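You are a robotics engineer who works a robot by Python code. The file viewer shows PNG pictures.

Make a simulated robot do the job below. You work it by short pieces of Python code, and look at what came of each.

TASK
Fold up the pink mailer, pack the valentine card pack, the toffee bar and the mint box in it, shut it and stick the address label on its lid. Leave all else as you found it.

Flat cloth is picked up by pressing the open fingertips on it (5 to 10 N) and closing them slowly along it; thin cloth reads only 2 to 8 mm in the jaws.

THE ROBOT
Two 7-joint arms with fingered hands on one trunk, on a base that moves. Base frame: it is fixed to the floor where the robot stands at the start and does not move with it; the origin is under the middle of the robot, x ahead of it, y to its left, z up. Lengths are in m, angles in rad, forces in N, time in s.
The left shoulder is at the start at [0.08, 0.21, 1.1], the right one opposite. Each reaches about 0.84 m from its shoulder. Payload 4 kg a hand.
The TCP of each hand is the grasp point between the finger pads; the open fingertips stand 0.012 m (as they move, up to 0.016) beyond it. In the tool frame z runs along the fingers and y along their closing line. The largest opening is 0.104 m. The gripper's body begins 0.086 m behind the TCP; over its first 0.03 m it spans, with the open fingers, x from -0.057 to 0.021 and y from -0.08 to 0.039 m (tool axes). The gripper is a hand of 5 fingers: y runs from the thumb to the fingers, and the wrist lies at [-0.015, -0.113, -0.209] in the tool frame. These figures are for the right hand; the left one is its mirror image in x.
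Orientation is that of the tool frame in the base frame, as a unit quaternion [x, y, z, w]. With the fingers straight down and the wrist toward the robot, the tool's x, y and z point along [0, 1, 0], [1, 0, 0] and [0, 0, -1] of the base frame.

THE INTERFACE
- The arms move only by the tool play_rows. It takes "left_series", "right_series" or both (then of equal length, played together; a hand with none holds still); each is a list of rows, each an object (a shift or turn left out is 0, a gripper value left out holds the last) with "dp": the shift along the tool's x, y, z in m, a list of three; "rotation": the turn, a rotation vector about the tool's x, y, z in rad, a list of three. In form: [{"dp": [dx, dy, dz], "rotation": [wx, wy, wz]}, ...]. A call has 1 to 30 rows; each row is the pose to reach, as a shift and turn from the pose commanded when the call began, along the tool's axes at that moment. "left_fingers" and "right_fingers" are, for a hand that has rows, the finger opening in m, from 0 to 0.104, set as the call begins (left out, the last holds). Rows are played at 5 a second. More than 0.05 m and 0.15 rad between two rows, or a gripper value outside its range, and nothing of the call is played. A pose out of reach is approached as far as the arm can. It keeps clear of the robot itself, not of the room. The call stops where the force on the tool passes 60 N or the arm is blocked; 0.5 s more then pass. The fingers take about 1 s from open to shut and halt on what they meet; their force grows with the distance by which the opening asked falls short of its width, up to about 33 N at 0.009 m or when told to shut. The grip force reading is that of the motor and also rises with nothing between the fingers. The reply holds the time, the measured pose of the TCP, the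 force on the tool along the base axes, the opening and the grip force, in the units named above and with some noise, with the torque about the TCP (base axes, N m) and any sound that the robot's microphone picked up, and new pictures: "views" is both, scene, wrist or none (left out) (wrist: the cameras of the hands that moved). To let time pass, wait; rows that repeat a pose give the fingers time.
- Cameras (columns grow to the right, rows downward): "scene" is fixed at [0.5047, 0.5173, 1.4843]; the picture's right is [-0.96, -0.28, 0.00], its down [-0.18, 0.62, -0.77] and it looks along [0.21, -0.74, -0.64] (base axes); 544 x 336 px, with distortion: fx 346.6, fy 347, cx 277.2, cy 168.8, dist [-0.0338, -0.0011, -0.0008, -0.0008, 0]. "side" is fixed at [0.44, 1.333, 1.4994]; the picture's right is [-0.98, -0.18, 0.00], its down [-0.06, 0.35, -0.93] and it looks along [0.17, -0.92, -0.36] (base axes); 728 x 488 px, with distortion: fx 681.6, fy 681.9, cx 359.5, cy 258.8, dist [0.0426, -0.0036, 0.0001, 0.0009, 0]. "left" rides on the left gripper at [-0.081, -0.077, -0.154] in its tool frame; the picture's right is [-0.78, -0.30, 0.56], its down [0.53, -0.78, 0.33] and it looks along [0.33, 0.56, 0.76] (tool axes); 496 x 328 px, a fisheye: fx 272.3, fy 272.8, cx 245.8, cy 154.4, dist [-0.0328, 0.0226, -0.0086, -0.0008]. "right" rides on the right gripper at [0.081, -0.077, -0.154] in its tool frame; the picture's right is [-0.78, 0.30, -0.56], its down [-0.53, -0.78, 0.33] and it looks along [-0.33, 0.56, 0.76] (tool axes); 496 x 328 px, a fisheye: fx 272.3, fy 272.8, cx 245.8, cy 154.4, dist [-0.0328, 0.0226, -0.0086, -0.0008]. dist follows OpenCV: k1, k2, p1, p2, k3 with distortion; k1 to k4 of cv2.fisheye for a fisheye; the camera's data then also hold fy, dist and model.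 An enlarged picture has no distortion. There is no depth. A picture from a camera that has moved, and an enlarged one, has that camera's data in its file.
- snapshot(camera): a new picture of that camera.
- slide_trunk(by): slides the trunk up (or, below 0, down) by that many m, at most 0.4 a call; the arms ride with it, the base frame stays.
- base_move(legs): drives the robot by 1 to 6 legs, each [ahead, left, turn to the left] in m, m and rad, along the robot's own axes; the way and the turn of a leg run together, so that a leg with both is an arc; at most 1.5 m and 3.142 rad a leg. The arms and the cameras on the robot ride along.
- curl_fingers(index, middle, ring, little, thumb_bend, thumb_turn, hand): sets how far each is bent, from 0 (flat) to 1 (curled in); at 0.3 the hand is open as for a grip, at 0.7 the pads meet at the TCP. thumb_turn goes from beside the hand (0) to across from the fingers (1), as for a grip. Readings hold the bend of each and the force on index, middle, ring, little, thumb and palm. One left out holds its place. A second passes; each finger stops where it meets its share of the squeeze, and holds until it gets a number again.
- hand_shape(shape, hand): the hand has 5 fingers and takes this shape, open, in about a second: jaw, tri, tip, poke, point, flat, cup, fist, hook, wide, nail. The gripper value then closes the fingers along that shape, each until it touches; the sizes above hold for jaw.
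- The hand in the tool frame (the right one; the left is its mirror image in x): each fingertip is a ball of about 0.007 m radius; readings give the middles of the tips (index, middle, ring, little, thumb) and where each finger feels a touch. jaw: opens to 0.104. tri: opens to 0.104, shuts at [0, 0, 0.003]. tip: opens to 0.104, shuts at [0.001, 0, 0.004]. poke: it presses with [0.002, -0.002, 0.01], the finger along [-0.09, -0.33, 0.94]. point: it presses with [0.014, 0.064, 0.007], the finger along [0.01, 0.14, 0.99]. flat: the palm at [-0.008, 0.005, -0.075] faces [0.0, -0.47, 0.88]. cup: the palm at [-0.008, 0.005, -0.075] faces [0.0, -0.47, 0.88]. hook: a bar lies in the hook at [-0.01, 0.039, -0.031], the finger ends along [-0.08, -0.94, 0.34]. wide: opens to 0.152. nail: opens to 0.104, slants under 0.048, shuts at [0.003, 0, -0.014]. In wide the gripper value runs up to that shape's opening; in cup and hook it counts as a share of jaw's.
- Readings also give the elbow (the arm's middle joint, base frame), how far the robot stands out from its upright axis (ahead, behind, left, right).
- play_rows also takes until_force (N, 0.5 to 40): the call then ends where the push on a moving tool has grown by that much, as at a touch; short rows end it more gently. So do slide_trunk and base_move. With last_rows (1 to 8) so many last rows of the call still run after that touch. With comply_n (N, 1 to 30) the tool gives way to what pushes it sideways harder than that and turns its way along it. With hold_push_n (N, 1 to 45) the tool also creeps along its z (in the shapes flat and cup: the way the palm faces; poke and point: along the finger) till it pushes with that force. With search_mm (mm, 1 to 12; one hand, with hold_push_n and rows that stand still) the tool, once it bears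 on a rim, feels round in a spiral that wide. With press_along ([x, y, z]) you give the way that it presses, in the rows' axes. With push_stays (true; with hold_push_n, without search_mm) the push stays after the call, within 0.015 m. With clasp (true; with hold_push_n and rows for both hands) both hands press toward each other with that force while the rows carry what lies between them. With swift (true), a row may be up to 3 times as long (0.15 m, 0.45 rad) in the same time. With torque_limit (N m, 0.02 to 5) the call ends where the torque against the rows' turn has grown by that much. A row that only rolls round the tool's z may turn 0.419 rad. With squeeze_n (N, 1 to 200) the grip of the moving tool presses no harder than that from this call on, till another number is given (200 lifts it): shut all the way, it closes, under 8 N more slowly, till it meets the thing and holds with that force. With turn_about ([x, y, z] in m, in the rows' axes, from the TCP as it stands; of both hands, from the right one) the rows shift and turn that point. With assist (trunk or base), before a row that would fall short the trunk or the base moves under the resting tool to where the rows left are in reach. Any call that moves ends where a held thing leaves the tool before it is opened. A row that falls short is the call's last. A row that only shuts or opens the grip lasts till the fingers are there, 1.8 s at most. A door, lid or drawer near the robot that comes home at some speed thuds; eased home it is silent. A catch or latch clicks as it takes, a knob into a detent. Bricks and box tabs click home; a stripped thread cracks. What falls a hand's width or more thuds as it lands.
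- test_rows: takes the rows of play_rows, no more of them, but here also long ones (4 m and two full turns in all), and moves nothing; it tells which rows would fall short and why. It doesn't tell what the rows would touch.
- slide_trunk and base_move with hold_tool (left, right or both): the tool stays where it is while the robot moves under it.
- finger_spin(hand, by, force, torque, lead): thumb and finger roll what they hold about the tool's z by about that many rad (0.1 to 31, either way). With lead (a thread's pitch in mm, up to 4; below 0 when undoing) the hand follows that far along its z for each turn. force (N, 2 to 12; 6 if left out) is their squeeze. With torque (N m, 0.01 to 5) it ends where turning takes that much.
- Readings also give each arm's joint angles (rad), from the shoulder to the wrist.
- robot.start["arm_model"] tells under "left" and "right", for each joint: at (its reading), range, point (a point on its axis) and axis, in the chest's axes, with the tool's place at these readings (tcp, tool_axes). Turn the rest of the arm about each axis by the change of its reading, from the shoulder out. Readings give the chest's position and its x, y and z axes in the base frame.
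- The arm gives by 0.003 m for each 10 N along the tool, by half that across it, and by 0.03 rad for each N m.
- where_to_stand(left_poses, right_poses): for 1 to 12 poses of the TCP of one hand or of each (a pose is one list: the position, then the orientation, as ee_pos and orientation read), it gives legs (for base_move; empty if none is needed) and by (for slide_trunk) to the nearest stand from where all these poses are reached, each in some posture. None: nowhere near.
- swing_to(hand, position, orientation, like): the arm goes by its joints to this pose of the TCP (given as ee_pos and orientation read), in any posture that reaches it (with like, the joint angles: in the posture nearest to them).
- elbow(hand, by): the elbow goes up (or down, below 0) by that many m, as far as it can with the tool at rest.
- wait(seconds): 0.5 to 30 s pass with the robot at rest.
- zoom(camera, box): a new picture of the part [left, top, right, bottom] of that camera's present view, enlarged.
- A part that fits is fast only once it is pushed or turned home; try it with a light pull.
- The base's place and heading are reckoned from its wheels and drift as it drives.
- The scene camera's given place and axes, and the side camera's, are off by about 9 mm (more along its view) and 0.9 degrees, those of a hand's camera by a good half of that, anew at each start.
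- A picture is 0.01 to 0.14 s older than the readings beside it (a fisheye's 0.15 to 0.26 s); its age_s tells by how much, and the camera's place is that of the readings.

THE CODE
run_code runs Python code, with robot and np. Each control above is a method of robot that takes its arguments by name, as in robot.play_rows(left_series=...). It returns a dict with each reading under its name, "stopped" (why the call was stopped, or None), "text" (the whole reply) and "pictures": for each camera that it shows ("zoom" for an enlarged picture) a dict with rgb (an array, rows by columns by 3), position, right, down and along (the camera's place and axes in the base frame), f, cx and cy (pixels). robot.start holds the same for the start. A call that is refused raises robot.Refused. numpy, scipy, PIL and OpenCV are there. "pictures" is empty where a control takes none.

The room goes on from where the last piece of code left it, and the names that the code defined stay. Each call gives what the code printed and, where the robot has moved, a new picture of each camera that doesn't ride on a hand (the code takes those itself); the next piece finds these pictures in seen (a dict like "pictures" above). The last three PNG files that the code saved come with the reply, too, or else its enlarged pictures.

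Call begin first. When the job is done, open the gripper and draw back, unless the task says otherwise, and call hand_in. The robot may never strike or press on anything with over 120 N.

Request:
begin()

```text
The code runs in /workdir/runs/start0.
t: 0.0
left_ee_pos: [0.4241, -0.0578, 1.0509]
left_orientation: [0.707, 0.707, 0.0, -0.001]
left_wrist_force: [0.3, -0.2, 0.0]
left_moment: [-0.01, -0.02, 0.02]
left_width: 0.1037
left_grasp_force: 0.0
left_shape: jaw
left_bend: [0.3, 0.3, 0.3, 0.3, 0.3, 0.97]
left_finger forces: [0.0, 0.1, 0.0, 0.1, 0.1, 0.0]
left_fingertips: [[-0.0062, 0.0584, 0.0032], [0.0104, 0.0596, 0.0035], [0.0281, 0.0601, -0.0005], [0.0434, 0.0567, -0.0193], [-0.0003, -0.0587, 0.0015]]
left_joint angles: [-1.183, 1.257, 0.438, 1.66, -1.079, -2.012, 0.023]
left_elbow: [0.1772, -0.051, 0.9898]
right_ee_pos: [0.3141, -0.4708, 1.0459]
right_orientation: [0.707, 0.707, 0.0, -0.001]
right_wrist_force: [-0.2, 0.6, 0.0]
right_moment: [0.02, -0.01, -0.01]
right_width: 0.1033
right_grasp_force: 0.0
right_shape: jaw
right_bend: [0.3, 0.3, 0.3, 0.3, 0.3, 0.97]
right_finger forces: [0.1, 0.0, 0.1, 0.0, 0.0, 0.0]
right_fingertips: [[0.0059, 0.0578, 0.0034], [-0.011, 0.0597, 0.0038], [-0.028, 0.0588, 0.0001], [-0.0431, 0.0577, -0.0189], [0.0005, -0.0595, 0.0015]]
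right_joint angles: [1.602, 1.253, -0.501, 1.822, 1.426, -2.012, -0.051]
right_elbow: [0.0635, -0.4912, 0.9903]
trunk travel left (down, up): [-0.475, 0.365]
robot x, y, heading: [-0.0006, -0.0003, -0.002]
stands out: [0.5, 0.27, 0.292, 0.552]
chest position: [0.0029, -0.0019, 1.1006]
chest axes: [[1.0, 0.0, -0.0016], [0.0, 1.0, 0.0021], [0.0016, -0.0021, 1.0]]
at 0 s; pictures: scene, side
```

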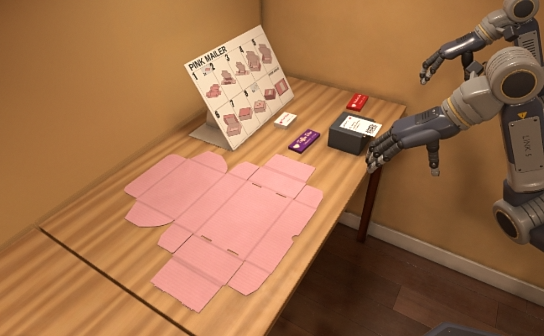

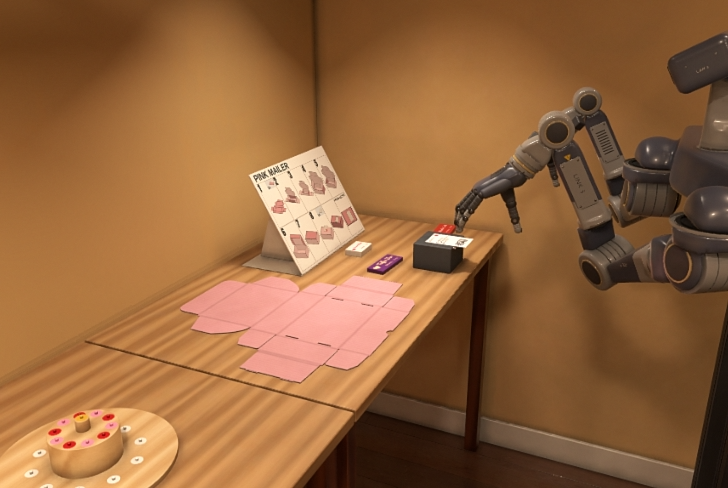

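```python
from PIL import Image
import cv2, json
print(robot.start.keys())
print(robot.start["arm_model"])
r=robot.zoom(camera="scene",box=[175,15,305,155])
Image.fromarray(r["pictures"]["zoom"]["rgb"]).save("a.png")
print({k:v for k,v in r["pictures"]["zoom"].items() if k!='rgb'}, r["pictures"]["zoom"]["rgb"].shape)
r=robot.zoom(camera="side",box=[240,140,380,280])
Image.fromarray(r["pictures"]["zoom"]["rgb"]).save("b.png")
r=robot.zoom(camera="scene",box=[115,135,335,325])
Image.fromarray(r["pictures"]["zoom"]["rgb"]).save("c.png")
print(r['text'])
```

```text
dict_keys(['stopped', 'text', 't', 'left_ee_pos', 'left_orientation', 'left_wrist_force', 'left_moment', 'left_width', 'left_grasp_force', 'left_shape', 'left_bend', 'left_finger forces', 'left_fingertips', 'left_joint angles', 'left_elbow', 'right_ee_pos', 'right_orientation', 'right_wrist_force', 'right_moment', 'right_width', 'right_grasp_force', 'right_shape', 'right_bend', 'right_finger forces', 'right_fingertips', 'right_joint angles', 'right_elbow', 'trunk travel left (down, up)', 'robot x, y, heading', 'stands out', 'chest position', 'chest axes', 'pictures', 'arm_model'])
{'left': {'at': [-1.18403, 1.25751, 0.43808, 1.65946, -1.07914, -2.01219, 0.02339], 'range': [[-1.8675, 1.8675], [-1.15192, 2.16421], [-2.56563, 2.56563], [0.03491, 2.56563], [-2.86234, 2.86234], [-2.00713, 2.00713], [-3.00197, 3.00197]], 'point': [[0.0782, 0.2125, 0.0698], [0.0783, 0.2124, -0.0002], [0.1106, 0.133, -0.0278], [0.1761, -0.0502, -0.1092], [0.2125, -0.0342, -0.0196], [0.307, -0.0379, 0.1612], [0.3492, -0.0381, 0.1054]], 'axis': [[-0.0016, 0.0021, 1.0], [-0.9261, -0.3772, -0.0007], [-0.3593, 0.8817, 0.3058], [-0.79, -0.4618, 0.4032], [-0.463, 0.0182, -0.8862], [-0.0187, -0.9998, -0.0108], [-0.6035, 0.0027, 0.7974]], 'slides':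 [False, False, False, False, False, False, False], 'tcp': [0.4209, -0.0536, -0.0477], 'tool_axes': [[0.0001, 1.0, -0.0033], [1.0, -0.0001, 0.0021], [0.0021, -0.0033, -1.0]]}, 'right': {'at': [1.60239, 1.25245, -0.50073, 1.8216, 1.42541, -2.01202, -0.05079], 'range': [[-1.8675, 1.8675], [-1.15192, 2.16421], [-2.56563, 2.56563], [0.03491, 2.56563], [-2.86234, 2.86234], [-2.00713, 2.00713], [-3.00197, 3.00197]], 'point': [[0.0782, -0.2075, 0.0707], [0.0783, -0.2076, 0.0007], [0.0756, -0.2931, -0.0273], [0.06, -0.4869, -0.1093], [0.1027, -0.4712, -0.0224], [0.197, -0.48, 0.1583], [0.2392, -0.4801, 0.1024]], 'axis': [[0.0016, -0.0021, -1.0], [-0.9995, 0.0315, -0.0016], [-0.0295, -0.95, -0.311], [-0.8823, -0.1215, 0.4548], [0.4624, -0.0431, 0.8856], [-0.0407, -0.9988, -0.0273], [0.6035, -0.0027, -0.7974]], 'slides': [False, False, False, False, False, False, False], 'tcp': [0.3109, -0.4657, -0.0508], 'tool_axes': [[0.0001, 1.0, -0.0033], [1.0, -0.0001, 0.0021], [0.0021, -0.0033, -1.0]]}}
{'position': array([0.5047, 0.5173, 1.4843]), 'right': array([-0.9613, -0.2755,  0.    ]), 'down': array([-0.1764,  0.6155, -0.7682]), 'along': array([ 0.2116, -0.7384, -0.6403]), 'f': 817.8, 'cx': 360.3, 'cy': 365.3, 'age_s': 0.113} (333, 544, 3)
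1.73 times; it has an f, cx and cy of its own
at 0 s; pictures: a.png, b.png, c.png
```

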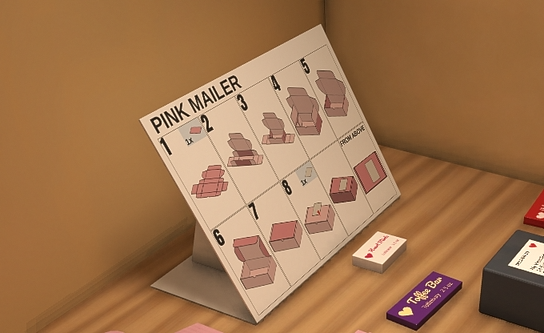

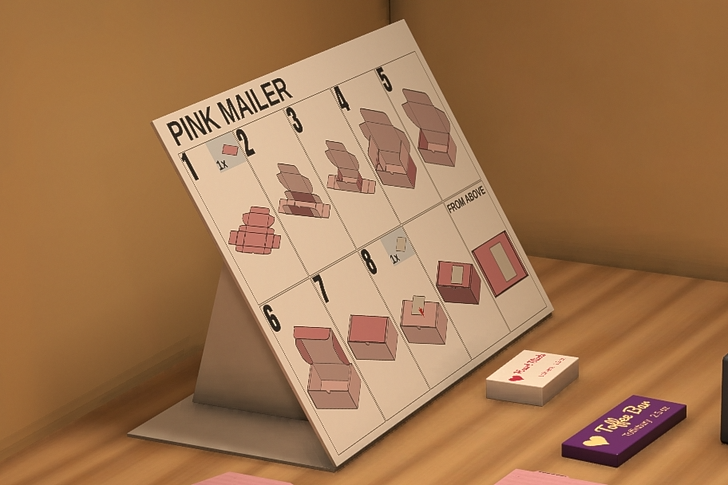

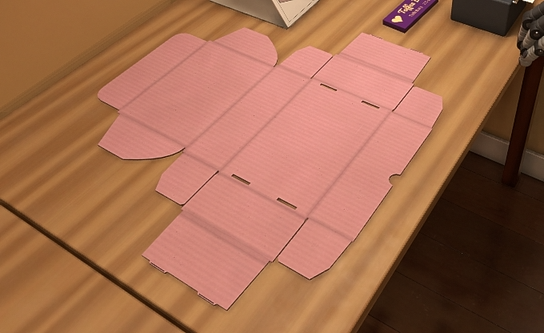

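```python
def Z(cam,box,name,scale=1):
    r=robot.zoom(camera=cam,box=box)
    p=r["pictures"]["zoom"]
    im=Image.fromarray(p["rgb"])
    if scale!=1: im=im.resize((int(im.width*scale),int(im.height*scale)),Image.LANCZOS)
    im.save(name)
    return p
Z("side",[255,165,325,212],"a.png",1.5)
Z("side",[295,155,365,202],"b.png",1.5)
Z("side",[275,205,365,265],"c.png",1.5)
```

```text
at 0 s; pictures: a.png, b.png, c.png
```

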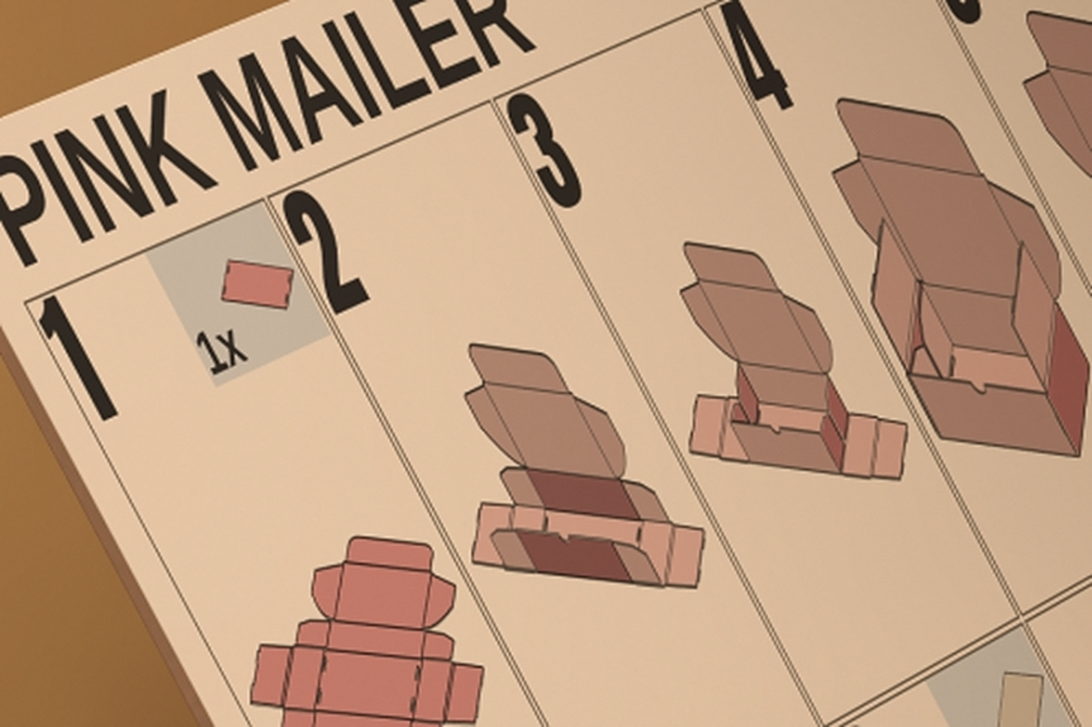

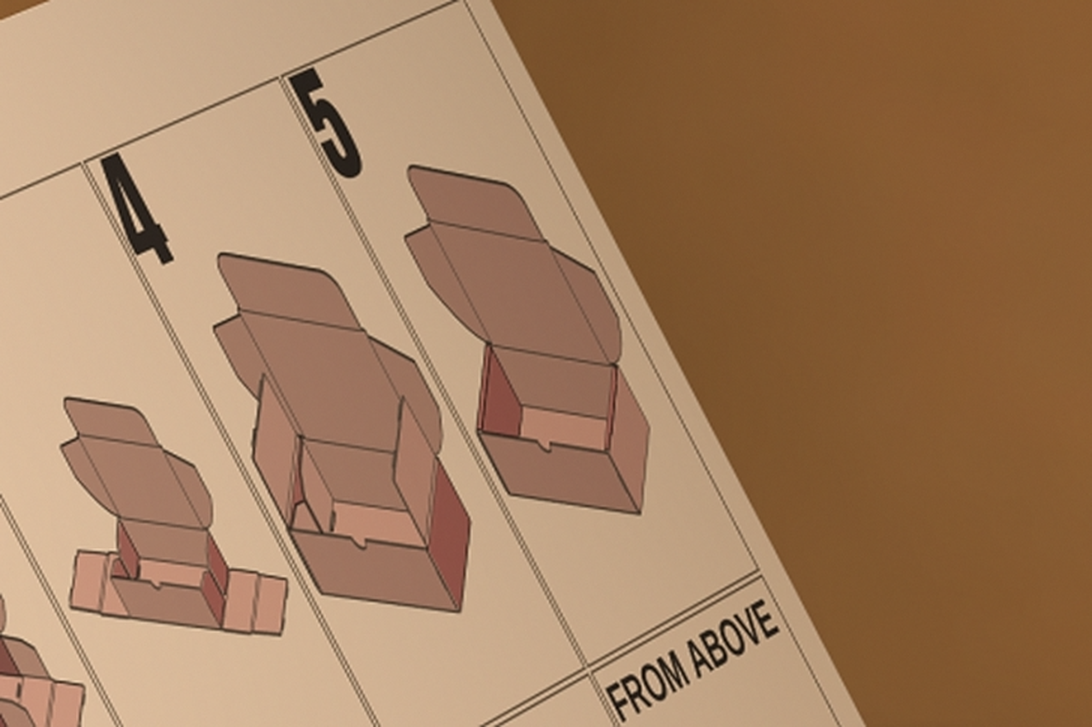

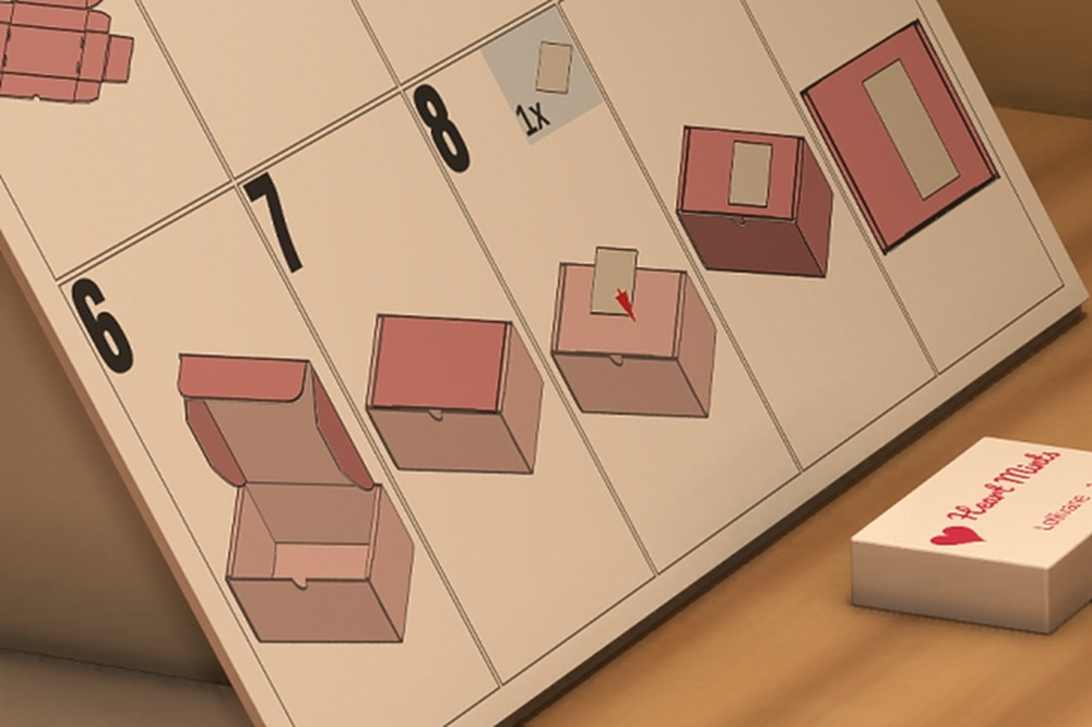

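```python
Z("side",[400,210,490,280],"a.png",1.5)
Z("scene",[320,85,395,160],"b.png",2)
Z("side",[170,255,430,400],"c.png",1.5)
```

```text
at 0 s; pictures: a.png, b.png, c.png
```

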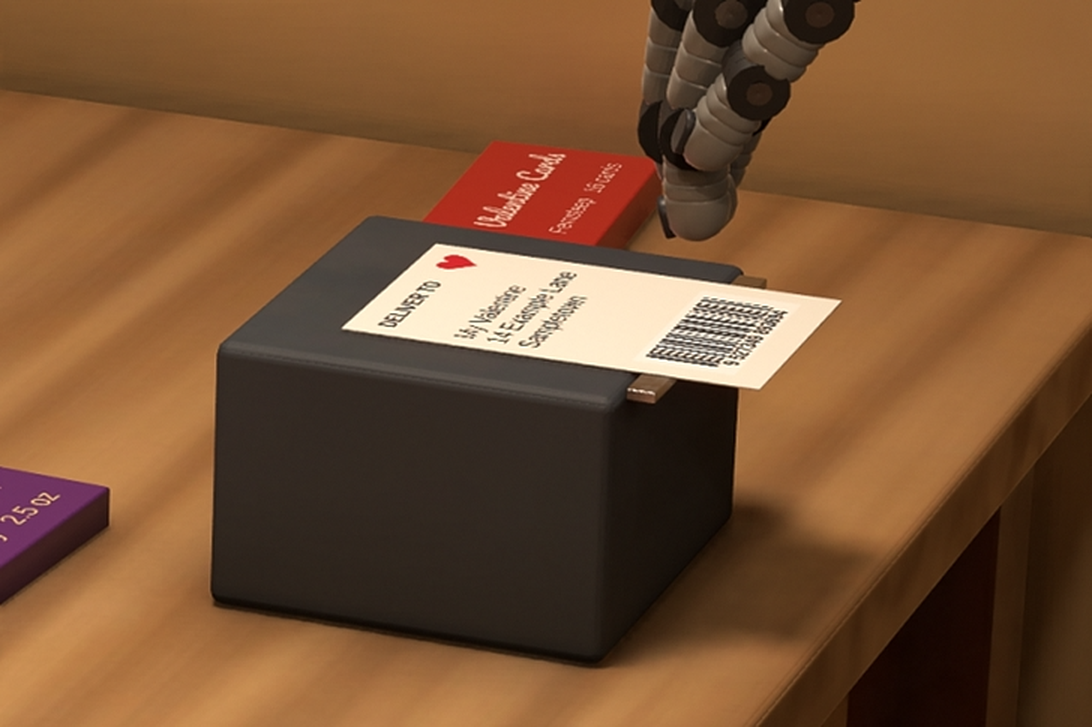

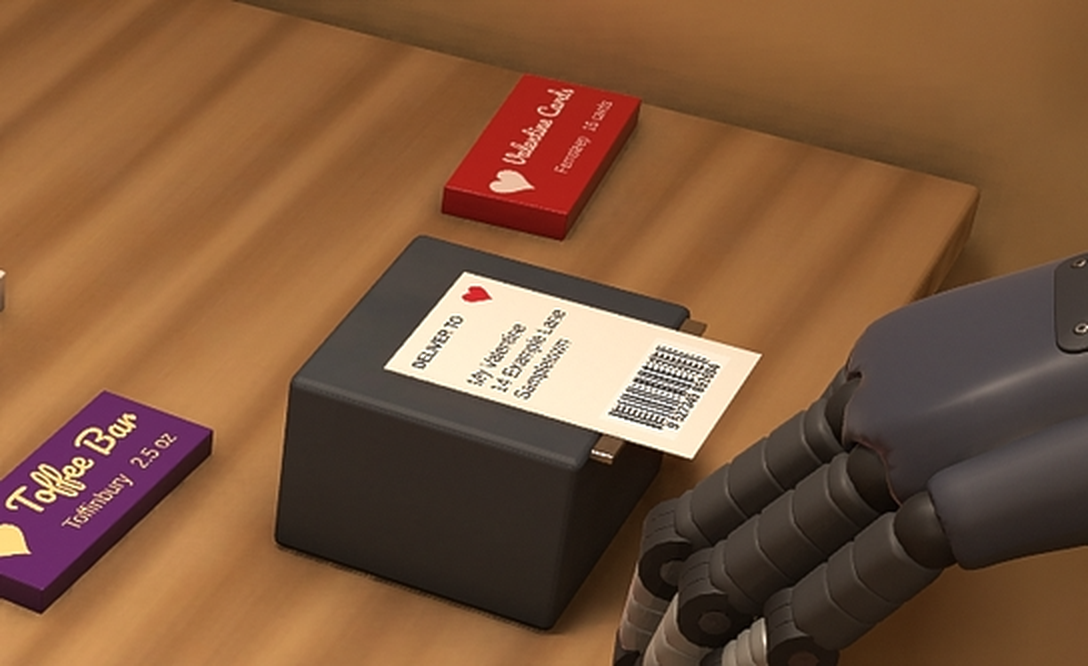

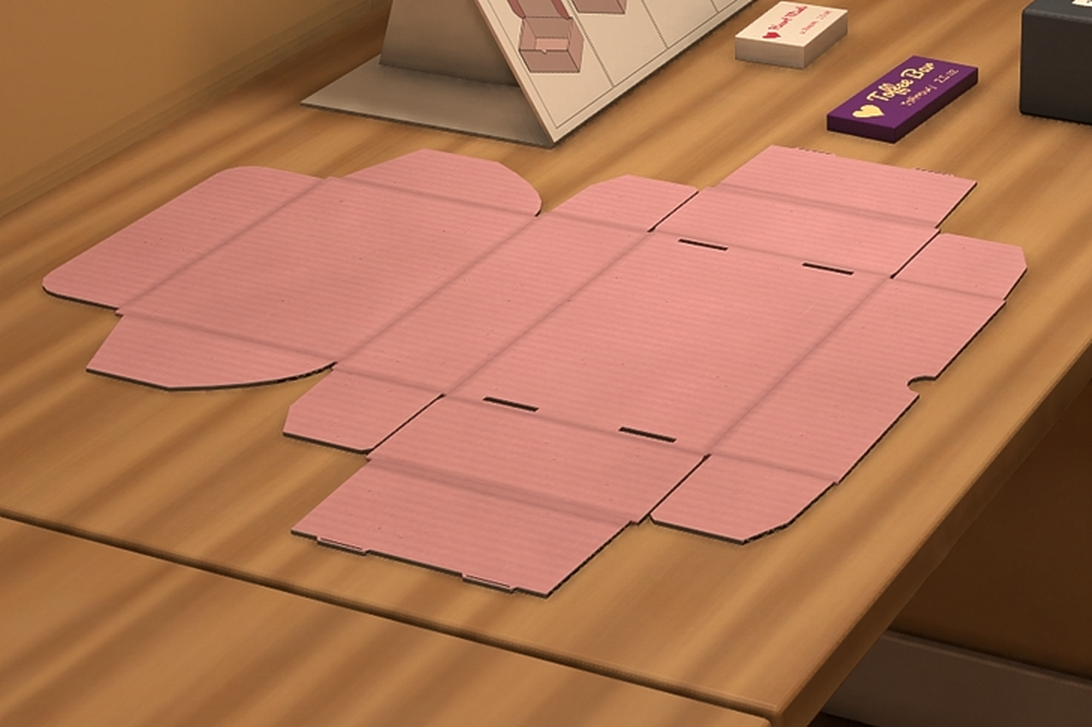

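```python
def S(cam,name,scale=2):
    r=robot.snapshot(camera=cam)
    p=r["pictures"][cam]
    im=Image.fromarray(p["rgb"])
    if scale!=1: im=im.resize((int(im.width*scale),int(im.height*scale)),Image.LANCZOS)
    im.save(name)
    return p
pl=S("left","a.png"); pr=S("right","b.png")
for p in (pl,pr): print({k:v for k,v in p.items() if k!='rgb'})
for c,p in robot.start["pictures"].items(): print(c,{k:v for k,v in p.items() if k!='rgb'})
```

```text
{'position': array([ 0.3472, -0.1403,  1.2033]), 'right': array([-0.2969, -0.7759, -0.5567]), 'down': array([-0.7773,  0.535 , -0.331 ]), 'along': array([ 0.5547,  0.3345, -0.7619]), 'f': 272.3, 'cx': 245.8, 'cy': 154.4, 'fy': 272.8, 'dist': array([-0.0328,  0.0226, -0.0086, -0.0008]), 'model': 'fisheye', 'age_s': 0.222}
{'position': array([ 0.238 , -0.388 ,  1.2005]), 'right': array([ 0.2978, -0.7771,  0.5544]), 'down': array([-0.7763, -0.5351, -0.333 ]), 'along': array([ 0.5555, -0.3312, -0.7627]), 'f': 272.3, 'cx': 245.8, 'cy': 154.4, 'fy': 272.8, 'dist': array([-0.0328,  0.0226, -0.0086, -0.0008]), 'model': 'fisheye', 'age_s': 0.229}
scene {'position': array([0.5047, 0.5173, 1.4843]), 'right': array([-0.9613, -0.2755,  0.    ]), 'down': array([-0.1764,  0.6155, -0.7682]), 'along': array([ 0.2116, -0.7384, -0.6403]), 'f': 346.6, 'cx': 277.2, 'cy': 168.8, 'fy': 347.0, 'dist': array([-0.0338, -0.0011, -0.0008, -0.0008,  0.    ]), 'model': 'radial', 'age_s': 0.113}
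right {'position': array([ 0.238 , -0.388 ,  1.2005]), 'right': array([ 0.2978, -0.7771,  0.5544]), 'down': array([-0.7763, -0.5351, -0.333 ]), 'along': array([ 0.5555, -0.3312, -0.7627]), 'f': 272.3, 'cx': 245.8, 'cy': 154.4, 'fy': 272.8, 'dist': array([-0.0328,  0.0226, -0.0086, -0.0008]), 'model': 'fisheye', 'age_s': 0.229}
left {'position': array([ 0.3472, -0.1403,  1.2033]), 'right': array([-0.2969, -0.7759, -0.5567]), 'down': array([-0.7773,  0.535 , -0.331 ]), 'along': array([ 0.5547,  0.3345, -0.7619]), 'f': 272.3, 'cx': 245.8, 'cy': 154.4, 'fy': 272.8, 'dist': array([-0.0328,  0.0226, -0.0086, -0.0008]), 'model': 'fisheye', 'age_s': 0.222}
side {'position': array([0.44  , 1.333 , 1.4994]), 'right': array([-0.9839, -0.1789,  0.    ]), 'down': array([-0.0645,  0.3549, -0.9327]), 'along': array([ 0.1668, -0.9176, -0.3607]), 'f': 681.6, 'cx': 359.5, 'cy': 258.8, 'fy': 681.9, 'dist': array([ 0.0426, -0.0036,  0.0001,  0.0009,  0.    ]), 'model': 'radial', 'age_s': 0.088}
at 0 s; pictures: a.png, b.png
```

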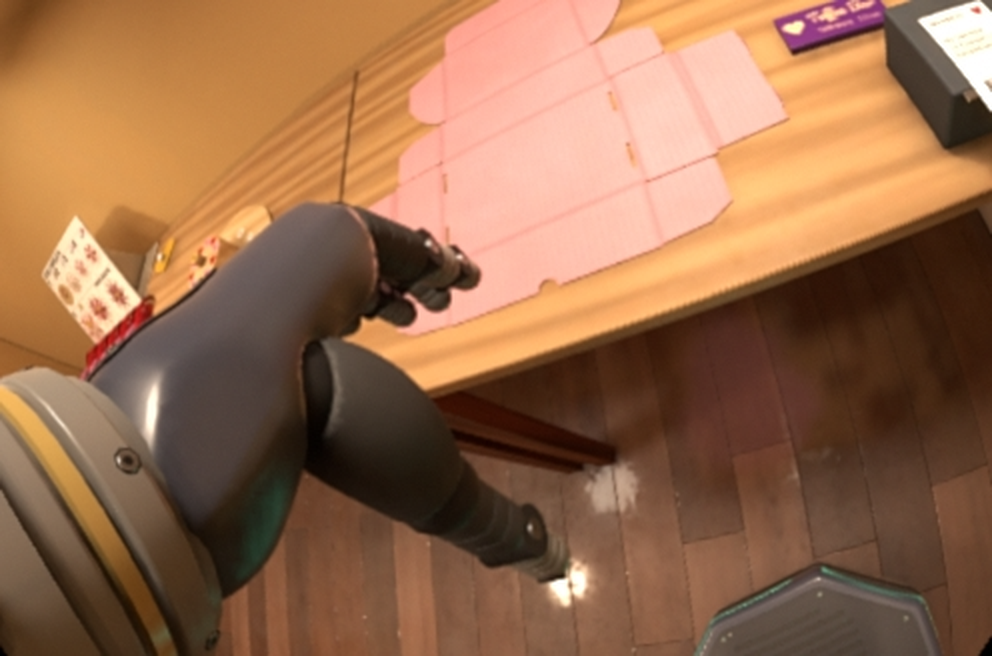

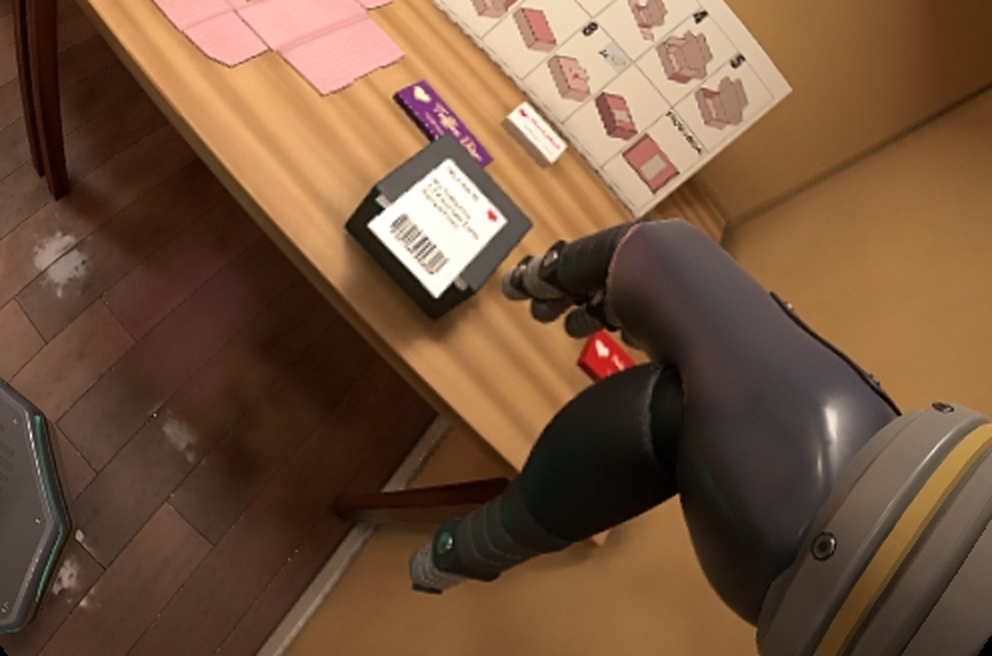

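```python
lib = r'''
import numpy as np, cv2
from PIL import Image, ImageDraw
from scipy.spatial.transform import Rotation as Rot
from scipy.optimize import least_squares
def camR(p): return np.array([p['right'],p['down'],p['along']],float)
def proj(p,P):
    P=np.atleast_2d(np.array(P,float)); X=(P-np.array(p['position']))@camR(p).T
    f=p['f']; fy=p.get('fy',f)
    x=X[:,0]/X[:,2]; y=X[:,1]/X[:,2]
    m=p.get('model')
    if m=='fisheye':
        rr=np.hypot(X[:,0],X[:,1]); th=np.arctan2(rr,X[:,2]); k=p['dist']
        td=th*(1+k[0]*th**2+k[1]*th**4+k[2]*th**6+k[3]*th**8)
        x=X[:,0]/np.maximum(rr,1e-9)*td; y=X[:,1]/np.maximum(rr,1e-9)*td
    elif m=='radial':
        k1,k2,p1,p2,k3=p['dist']; r2=x*x+y*y; s=1+k1*r2+k2*r2*r2+k3*r2**3
        x,y=x*s+2*p1*x*y+p2*(r2+2*x*x), y*s+p1*(r2+2*y*y)+2*p2*x*y
    return np.stack([f*x+p['cx'],fy*y+p['cy']],1)
def ray(p,uv):
    f=p['f']; fy=p.get('fy',f); K=np.array([[f,0,p['cx']],[0,fy,p['cy']],[0,0,1.]])
    uv=np.array(uv,float).reshape(1,1,2); m=p.get('model')
    if m=='fisheye': q=cv2.fisheye.undistortPoints(uv,K,np.array(p['dist']).reshape(4,1))[0,0]
    elif m=='radial': q=cv2.undistortPoints(uv,K,np.array(p['dist']))[0,0]
    else: q=np.array([(uv[0,0,0]-p['cx'])/f,(uv[0,0,1]-p['cy'])/fy])
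    d=np.array([q[0],q[1],1.])@camR(p); return d/np.linalg.norm(d)
def onz(p,uv,z):
    d=ray(p,uv); o=np.array(p['position']); return o+d*(z-o[2])/d[2]
def onplane(p,uv,p0,n):
    d=ray(p,uv); o=np.array(p['position']); n=np.array(n,float); return o+d*((np.array(p0)-o)@n)/(d@n)
def tri(obs):
    A=np.zeros((3,3)); b=np.zeros(3)
    for p,uv in obs:
        d=ray(p,uv); M=np.eye(3)-np.outer(d,d); A+=M; b+=M@np.array(p['position'])
    X=np.linalg.solve(A,b)
    e=[np.linalg.norm(np.cross(X-np.array(p['position']),ray(p,uv))) for p,uv in obs]
    return X,np.round(e,4)
def topdown(p,z,xr,yr,res=0.0007):
    # image up = +x, left = +y
    xs=np.arange(xr[1],xr[0],-res); ys=np.arange(yr[1],yr[0],-res)
    X,Y=np.meshgrid(xs,ys,indexing='ij')
    uv=proj(p,np.stack([X.ravel(),Y.ravel(),np.full(X.size,z)],1)).astype(np.float32)
    return cv2.remap(p['rgb'],uv[:,0].reshape(X.shape),uv[:,1].reshape(X.shape),cv2.INTER_CUBIC)
def grid(im,xr,yr,res=0.0007,step=0.05):
    im=Image.fromarray(im).copy(); d=ImageDraw.Draw(im,'RGBA')
    for x in np.arange(np.ceil(xr[0]/step)*step,xr[1],step):
        v=(xr[1]-x)/res; d.line([(0,v),(im.width,v)],fill=(0,255,255,70)); d.text((2,v),'%.3f'%x,fill=(0,0,0,255))
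    for y in np.arange(np.ceil(yr[0]/step)*step,yr[1],step):
        u=(yr[1]-y)/res; d.line([(u,0),(u,im.height)],fill=(0,255,255,70)); d.text((u+2,2),'%.3f'%y,fill=(0,0,0,255))
    return im
'''
open('lib1.py','w').write(lib); exec(lib)
np.set_printoptions(precision=4,suppress=True,linewidth=150)
psc=robot.zoom(camera="scene",box=[115,135,335,325])["pictures"]["zoom"]
psd=robot.zoom(camera="side",box=[170,255,430,400])["pictures"]["zoom"]
pts={'notch':((395,178),(920/1.5,382/1.5),(548/2,285/2)),
 'slotRF':((371,103),(828/1.5,268/1.5),(631/2,154/2)),
 'slotRB':((329,87),(703/1.5,244/1.5),(613/2,101/2)),
 'slotLB':((241,179),(511/1.5,404/1.5),(445/2,183/2)),
 'RinnerF':((431,55),(976/1.5,181/1.5),(787/2,118/2)),
 'RinnerB':((363,33),(772/1.5,146/1.5),(735/2,30/2)),
}
for k,(a,b,c) in pts.items():
    print(k,tri([(psc,a),(psd,b),(pl,c)]),tri([(psc,a),(pl,c)]))
```

```text
notch (array([ 0.6191, -0.0252,  0.7995]), array([0.0056, 0.0042, 0.0065])) (array([ 0.617 , -0.0253,  0.8059]), array([0.005, 0.005]))
slotRF (array([ 0.691 , -0.1588,  0.8012]), array([0.0059, 0.0061, 0.0046])) (array([ 0.6865, -0.1568,  0.8109]), array([0.0017, 0.0017]))
slotRB (array([ 0.769 , -0.179 ,  0.7996]), array([0.0049, 0.0049, 0.0033])) (array([ 0.7643, -0.1771,  0.8073]), array([0.0008, 0.0008]))
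slotLB (array([0.8289, 0.0353, 0.7972]), array([0.0019, 0.0036, 0.0044])) (array([0.8277, 0.0351, 0.801 ]), array([0.0024, 0.0024]))
RinnerF (array([ 0.6208, -0.2977,  0.8045]), array([0.0089, 0.008 , 0.0044])) (array([ 0.6142, -0.2902,  0.8205]), array([0.0002, 0.0002]))
RinnerB (array([ 0.756 , -0.3365,  0.7991]), array([0.0067, 0.0056, 0.0026])) (array([ 0.7489, -0.3308,  0.8096]), array([0.0005, 0.0005]))
at 0 s; pictures: 013_zoom.png, 014_zoom.png
```

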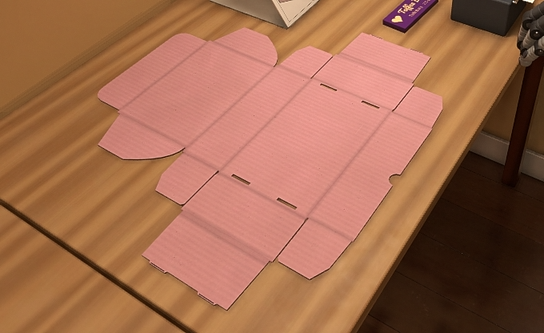

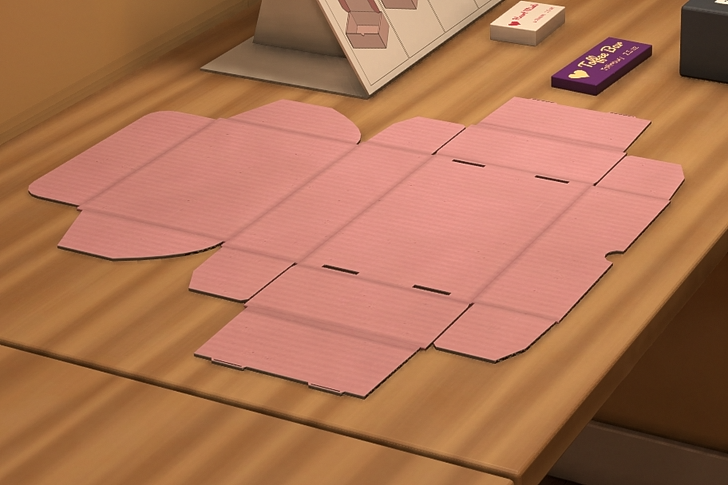

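```python
p0=robot.start["pictures"]
xr=(0.3,1.25); yr=(-0.95,0.4)
grid(topdown(p0['scene'],0.80,xr,yr,0.0012),xr,yr,0.0012,0.1).save('a.png')
xr=(0.5,1.15); yr=(-0.42,0.28)
grid(topdown(psc,0.80,xr,yr,0.0006),xr,yr,0.0006).save('b.png')
grid(topdown(psd,0.80,xr,yr,0.0006),xr,yr,0.0006).save('c.png')
```

```text
at 0 s; pictures: a.png, b.png, c.png
```

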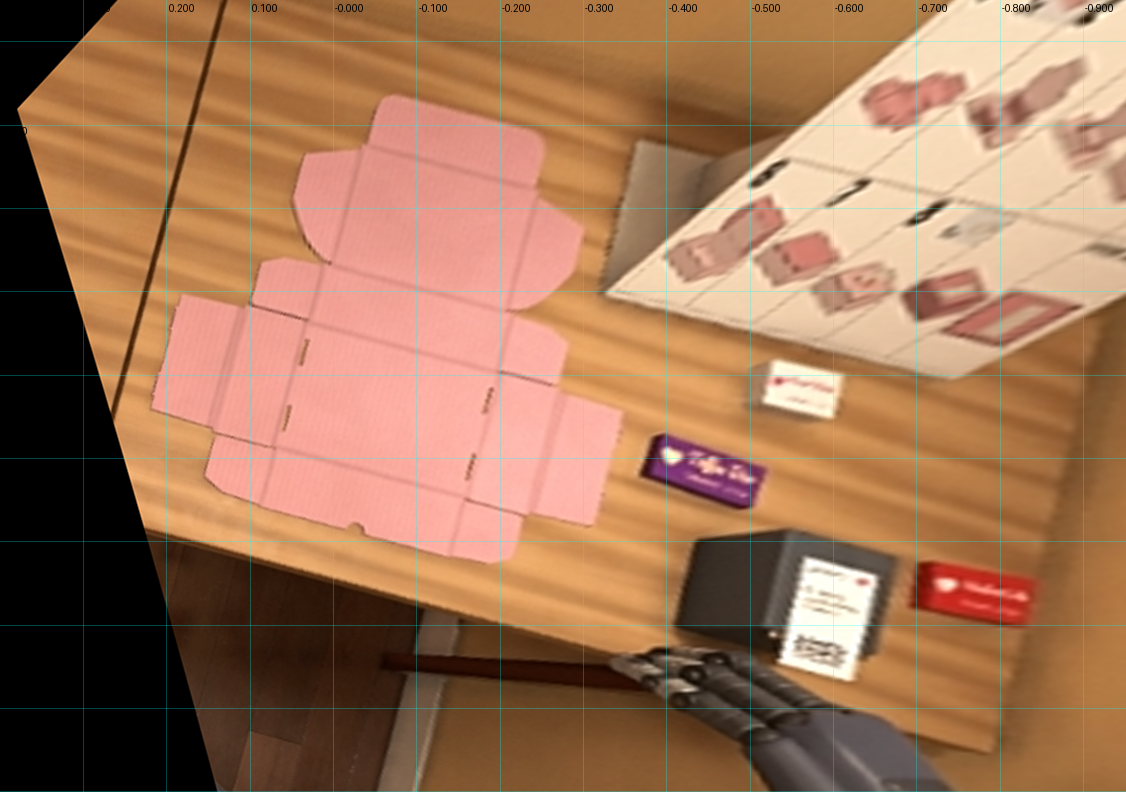

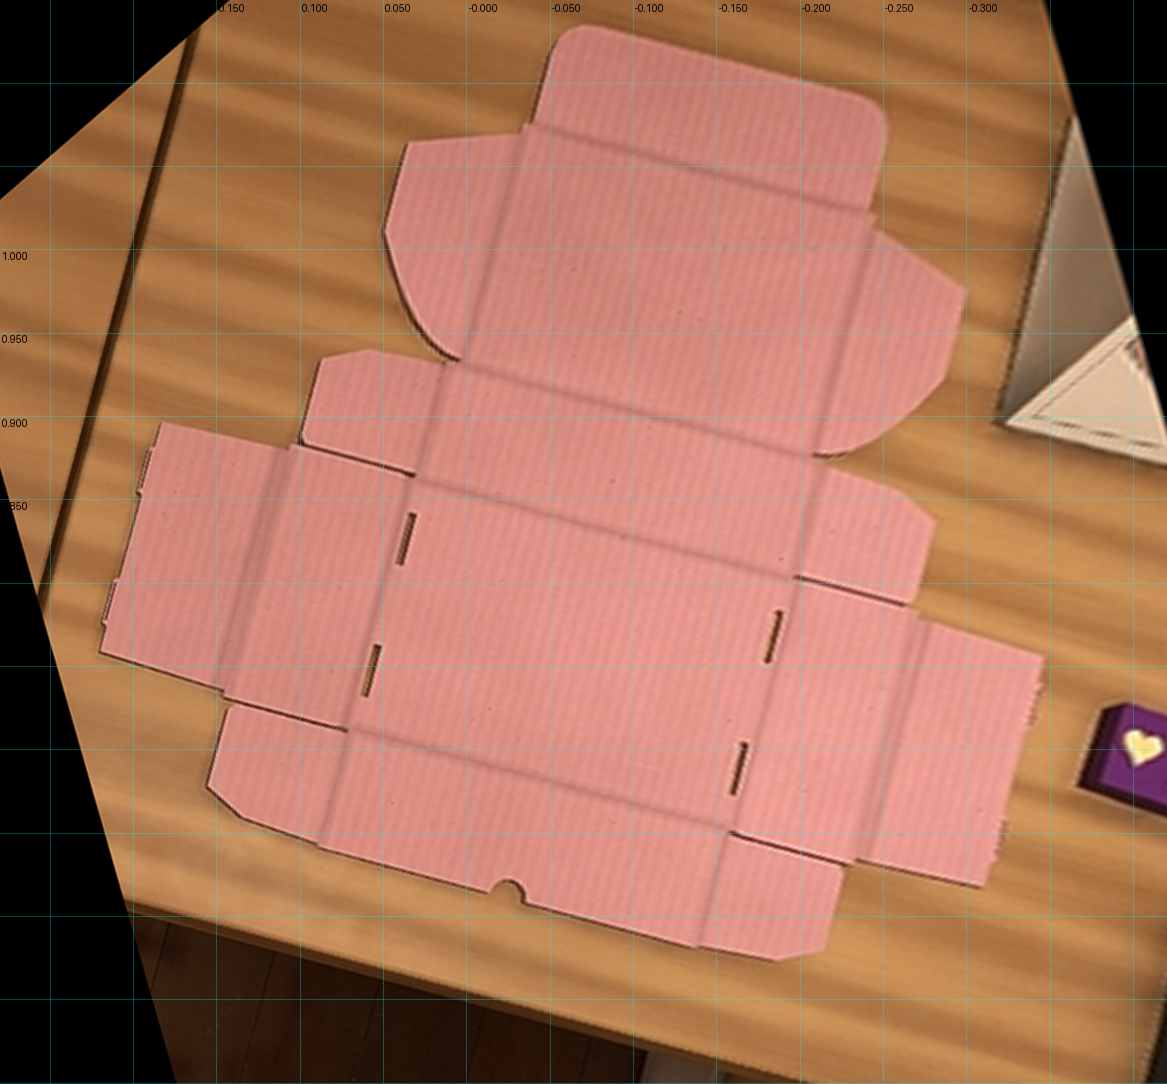

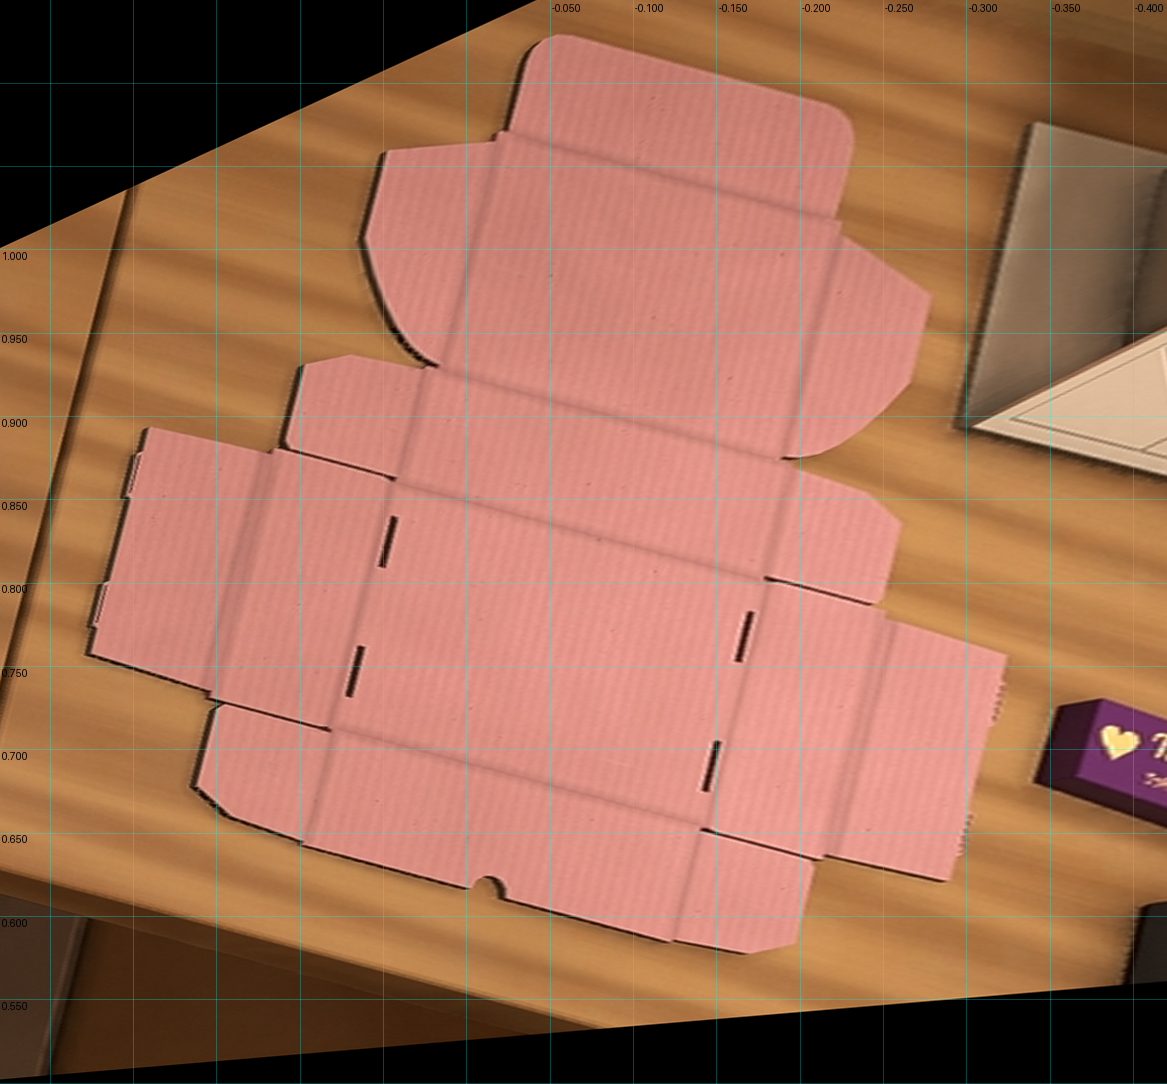

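```python
lib2 = r'''
AM=robot.start["arm_model"]
ST={'last':robot.start}
CMD={}
def upd(r):
    if 'left_ee_pos' in r: ST['last']=r
    return r
def pose(h,r=None):
    r=r or ST['last']; return np.array(r[h+'_ee_pos'],float), Rot.from_quat(r[h+'_orientation'])
def tips(h,r=None):
    r=r or ST['last']; p,R=pose(h,r); return p+R.apply(np.array(r[h+'_fingertips']))
def fk(h,q,full=False):
    m=AM[h]; T=np.eye(4); pts=[]
    for i in range(7):
        a=np.array(m['axis'][i]); a=a/np.linalg.norm(a); p=np.array(m['point'][i])
        pts.append(T[:3,:3]@p+T[:3,3])
        Ri=Rot.from_rotvec(a*(q[i]-m['at'][i])).as_matrix(); Ti=np.eye(4); Ti[:3,:3]=Ri; Ti[:3,3]=p-Ri@p
        T=T@Ti
    P=T[:3,:3]@np.array(m['tcp'])+T[:3,3]; R=T[:3,:3]@np.array(m['tool_axes']).T
    return (P,R,np.array(pts)) if full else (P,R)
def chest(r=None):
    r=r or ST['last']; return np.array(r['chest position']), np.array(r['chest axes']).T
def ik(h,P,R,q0=None,ch=None,w=0.02):
    c,Rc=ch or chest(); Pl=Rc.T@(np.array(P)-c); Rl=Rc.T@R.as_matrix()
    rg=np.array(AM[h]['range']); q0=np.array(q0 if q0 is not None else ST['last'][h+'_joint angles'],float)
    q0=np.clip(q0,rg[:,0]+1e-3,rg[:,1]-1e-3)
    def f(q):
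        p,r=fk(h,q); return np.r_[(p-Pl)*10,Rot.from_matrix(r@Rl.T).as_rotvec()*2,w*(q-q0)]
    s=least_squares(f,q0,bounds=(rg[:,0],rg[:,1]))
    return s.x,np.linalg.norm(s.fun[:3])/10,np.linalg.norm(s.fun[3:6])/2
'''
open('lib2.py','w').write(lib2); exec(lib2)
print(fk('left',robot.start['left_joint angles'],True))
print(robot.start['text'][-600:])
print([m for m in dir(robot) if not m.startswith('_')])
```

```text
(array([ 0.4212, -0.0532, -0.0478]), array([[-0.0007,  1.    ,  0.0024],
       [ 1.    ,  0.0007, -0.0031],
       [-0.0031,  0.0024, -1.    ]]), array([[ 0.0782,  0.2125,  0.0698],
       [ 0.0783,  0.2124, -0.0002],
       [ 0.1107,  0.133 , -0.0278],
       [ 0.1764, -0.05  , -0.1093],
       [ 0.2127, -0.034 , -0.0197],
       [ 0.3072, -0.0376,  0.1611],
       [ 0.3494, -0.0378,  0.1053]]))
 [0.3, 0.3, 0.3, 0.3, 0.3, 0.97]
right_finger forces: [0.1, 0.0, 0.1, 0.0, 0.0, 0.0]
right_fingertips: [[0.0059, 0.0578, 0.0034], [-0.011, 0.0597, 0.0038], [-0.028, 0.0588, 0.0001], [-0.0431, 0.0577, -0.0189], [0.0005, -0.0595, 0.0015]]
right_joint angles: [1.602, 1.253, -0.501, 1.822, 1.426, -2.012, -0.051]
right_elbow: [0.0635, -0.4912, 0.9903]
trunk travel left (down, up): [-0.475, 0.365]
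robot x, y, heading: [-0.0006, -0.0003, -0.002]
stands out: [0.5, 0.27, 0.292, 0.552]
chest position: [0.0029, -0.0019, 1.1006]
chest axes: [[1.0, 0.0, -0.0016], [0.0, 1.0, 0.0021], [0.0016, -0.0021, 1.0]]
['Refused', 'start']
at 0 s; pictures: none, as the robot has not moved
```

```python
r=upd(robot.slide_trunk(by=0.2))
r=upd(robot.base_move(legs=[[0.245,0.067,0],[0,0,-0.26]]))
print(r['text'])
```

```text
t: 6.3
left_ee_pos: [0.6363, -0.1006, 1.25]
left_orientation: [0.794, 0.608, -0.001, -0.002]
left_wrist_force: [-0.2, -1.1, -1.2]
left_moment: [0.02, -0.02, 0.02]
left_width: 0.1037
left_grasp_force: 0.1
left_shape: jaw
left_bend: [0.3, 0.3, 0.3, 0.3, 0.3, 0.97]
left_finger forces: [0.0, 0.0, 0.0, 0.0, 0.0, 0.1]
left_fingertips: [[-0.0062, 0.0584, 0.0032], [0.0104, 0.0596, 0.0035], [0.0281, 0.0601, -0.0005], [0.0434, 0.0567, -0.0193], [-0.0003, -0.0587, 0.0015]]
left_joint angles: [-1.183, 1.257, 0.436, 1.66, -1.08, -2.014, 0.023]
left_elbow: [0.4021, -0.031, 1.1901]
right_ee_pos: [0.4234, -0.4698, 1.2467]
right_orientation: [0.794, 0.608, 0.0, 0.0]
right_wrist_force: [0.2, -1.3, -0.6]
right_moment: [0.01, 0.0, 0.02]
right_width: 0.1037
right_grasp_force: 0.1
right_shape: jaw
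right_bend: [0.3, 0.3, 0.3, 0.3, 0.3, 0.97]
right_finger forces: [0.0, 0.0, 0.0, 0.1, 0.1, 0.0]
right_fingertips: [[0.0059, 0.0578, 0.0034], [-0.011, 0.0597, 0.0038], [-0.028, 0.0588, 0.0001], [-0.0431, 0.0577, -0.0189], [0.0005, -0.0595, 0.0015]]
right_joint angles: [1.6, 1.251, -0.497, 1.822, 1.424, -2.016, -0.049]
right_elbow: [0.1732, -0.4188, 1.1879]
trunk travel left (down, up): [-0.675, 0.165]
robot x, y, heading: [0.2425, 0.0647, -0.26]
stands out: [0.5, 0.27, 0.291, 0.553]
chest position: [0.2431, 0.0634, 1.3004]
chest axes: [[0.9654, -0.2608, -0.0012], [0.2608, 0.9654, 0.0025], [0.0005, -0.0027, 1.0]]
at 6 s; pictures: scene, side
```

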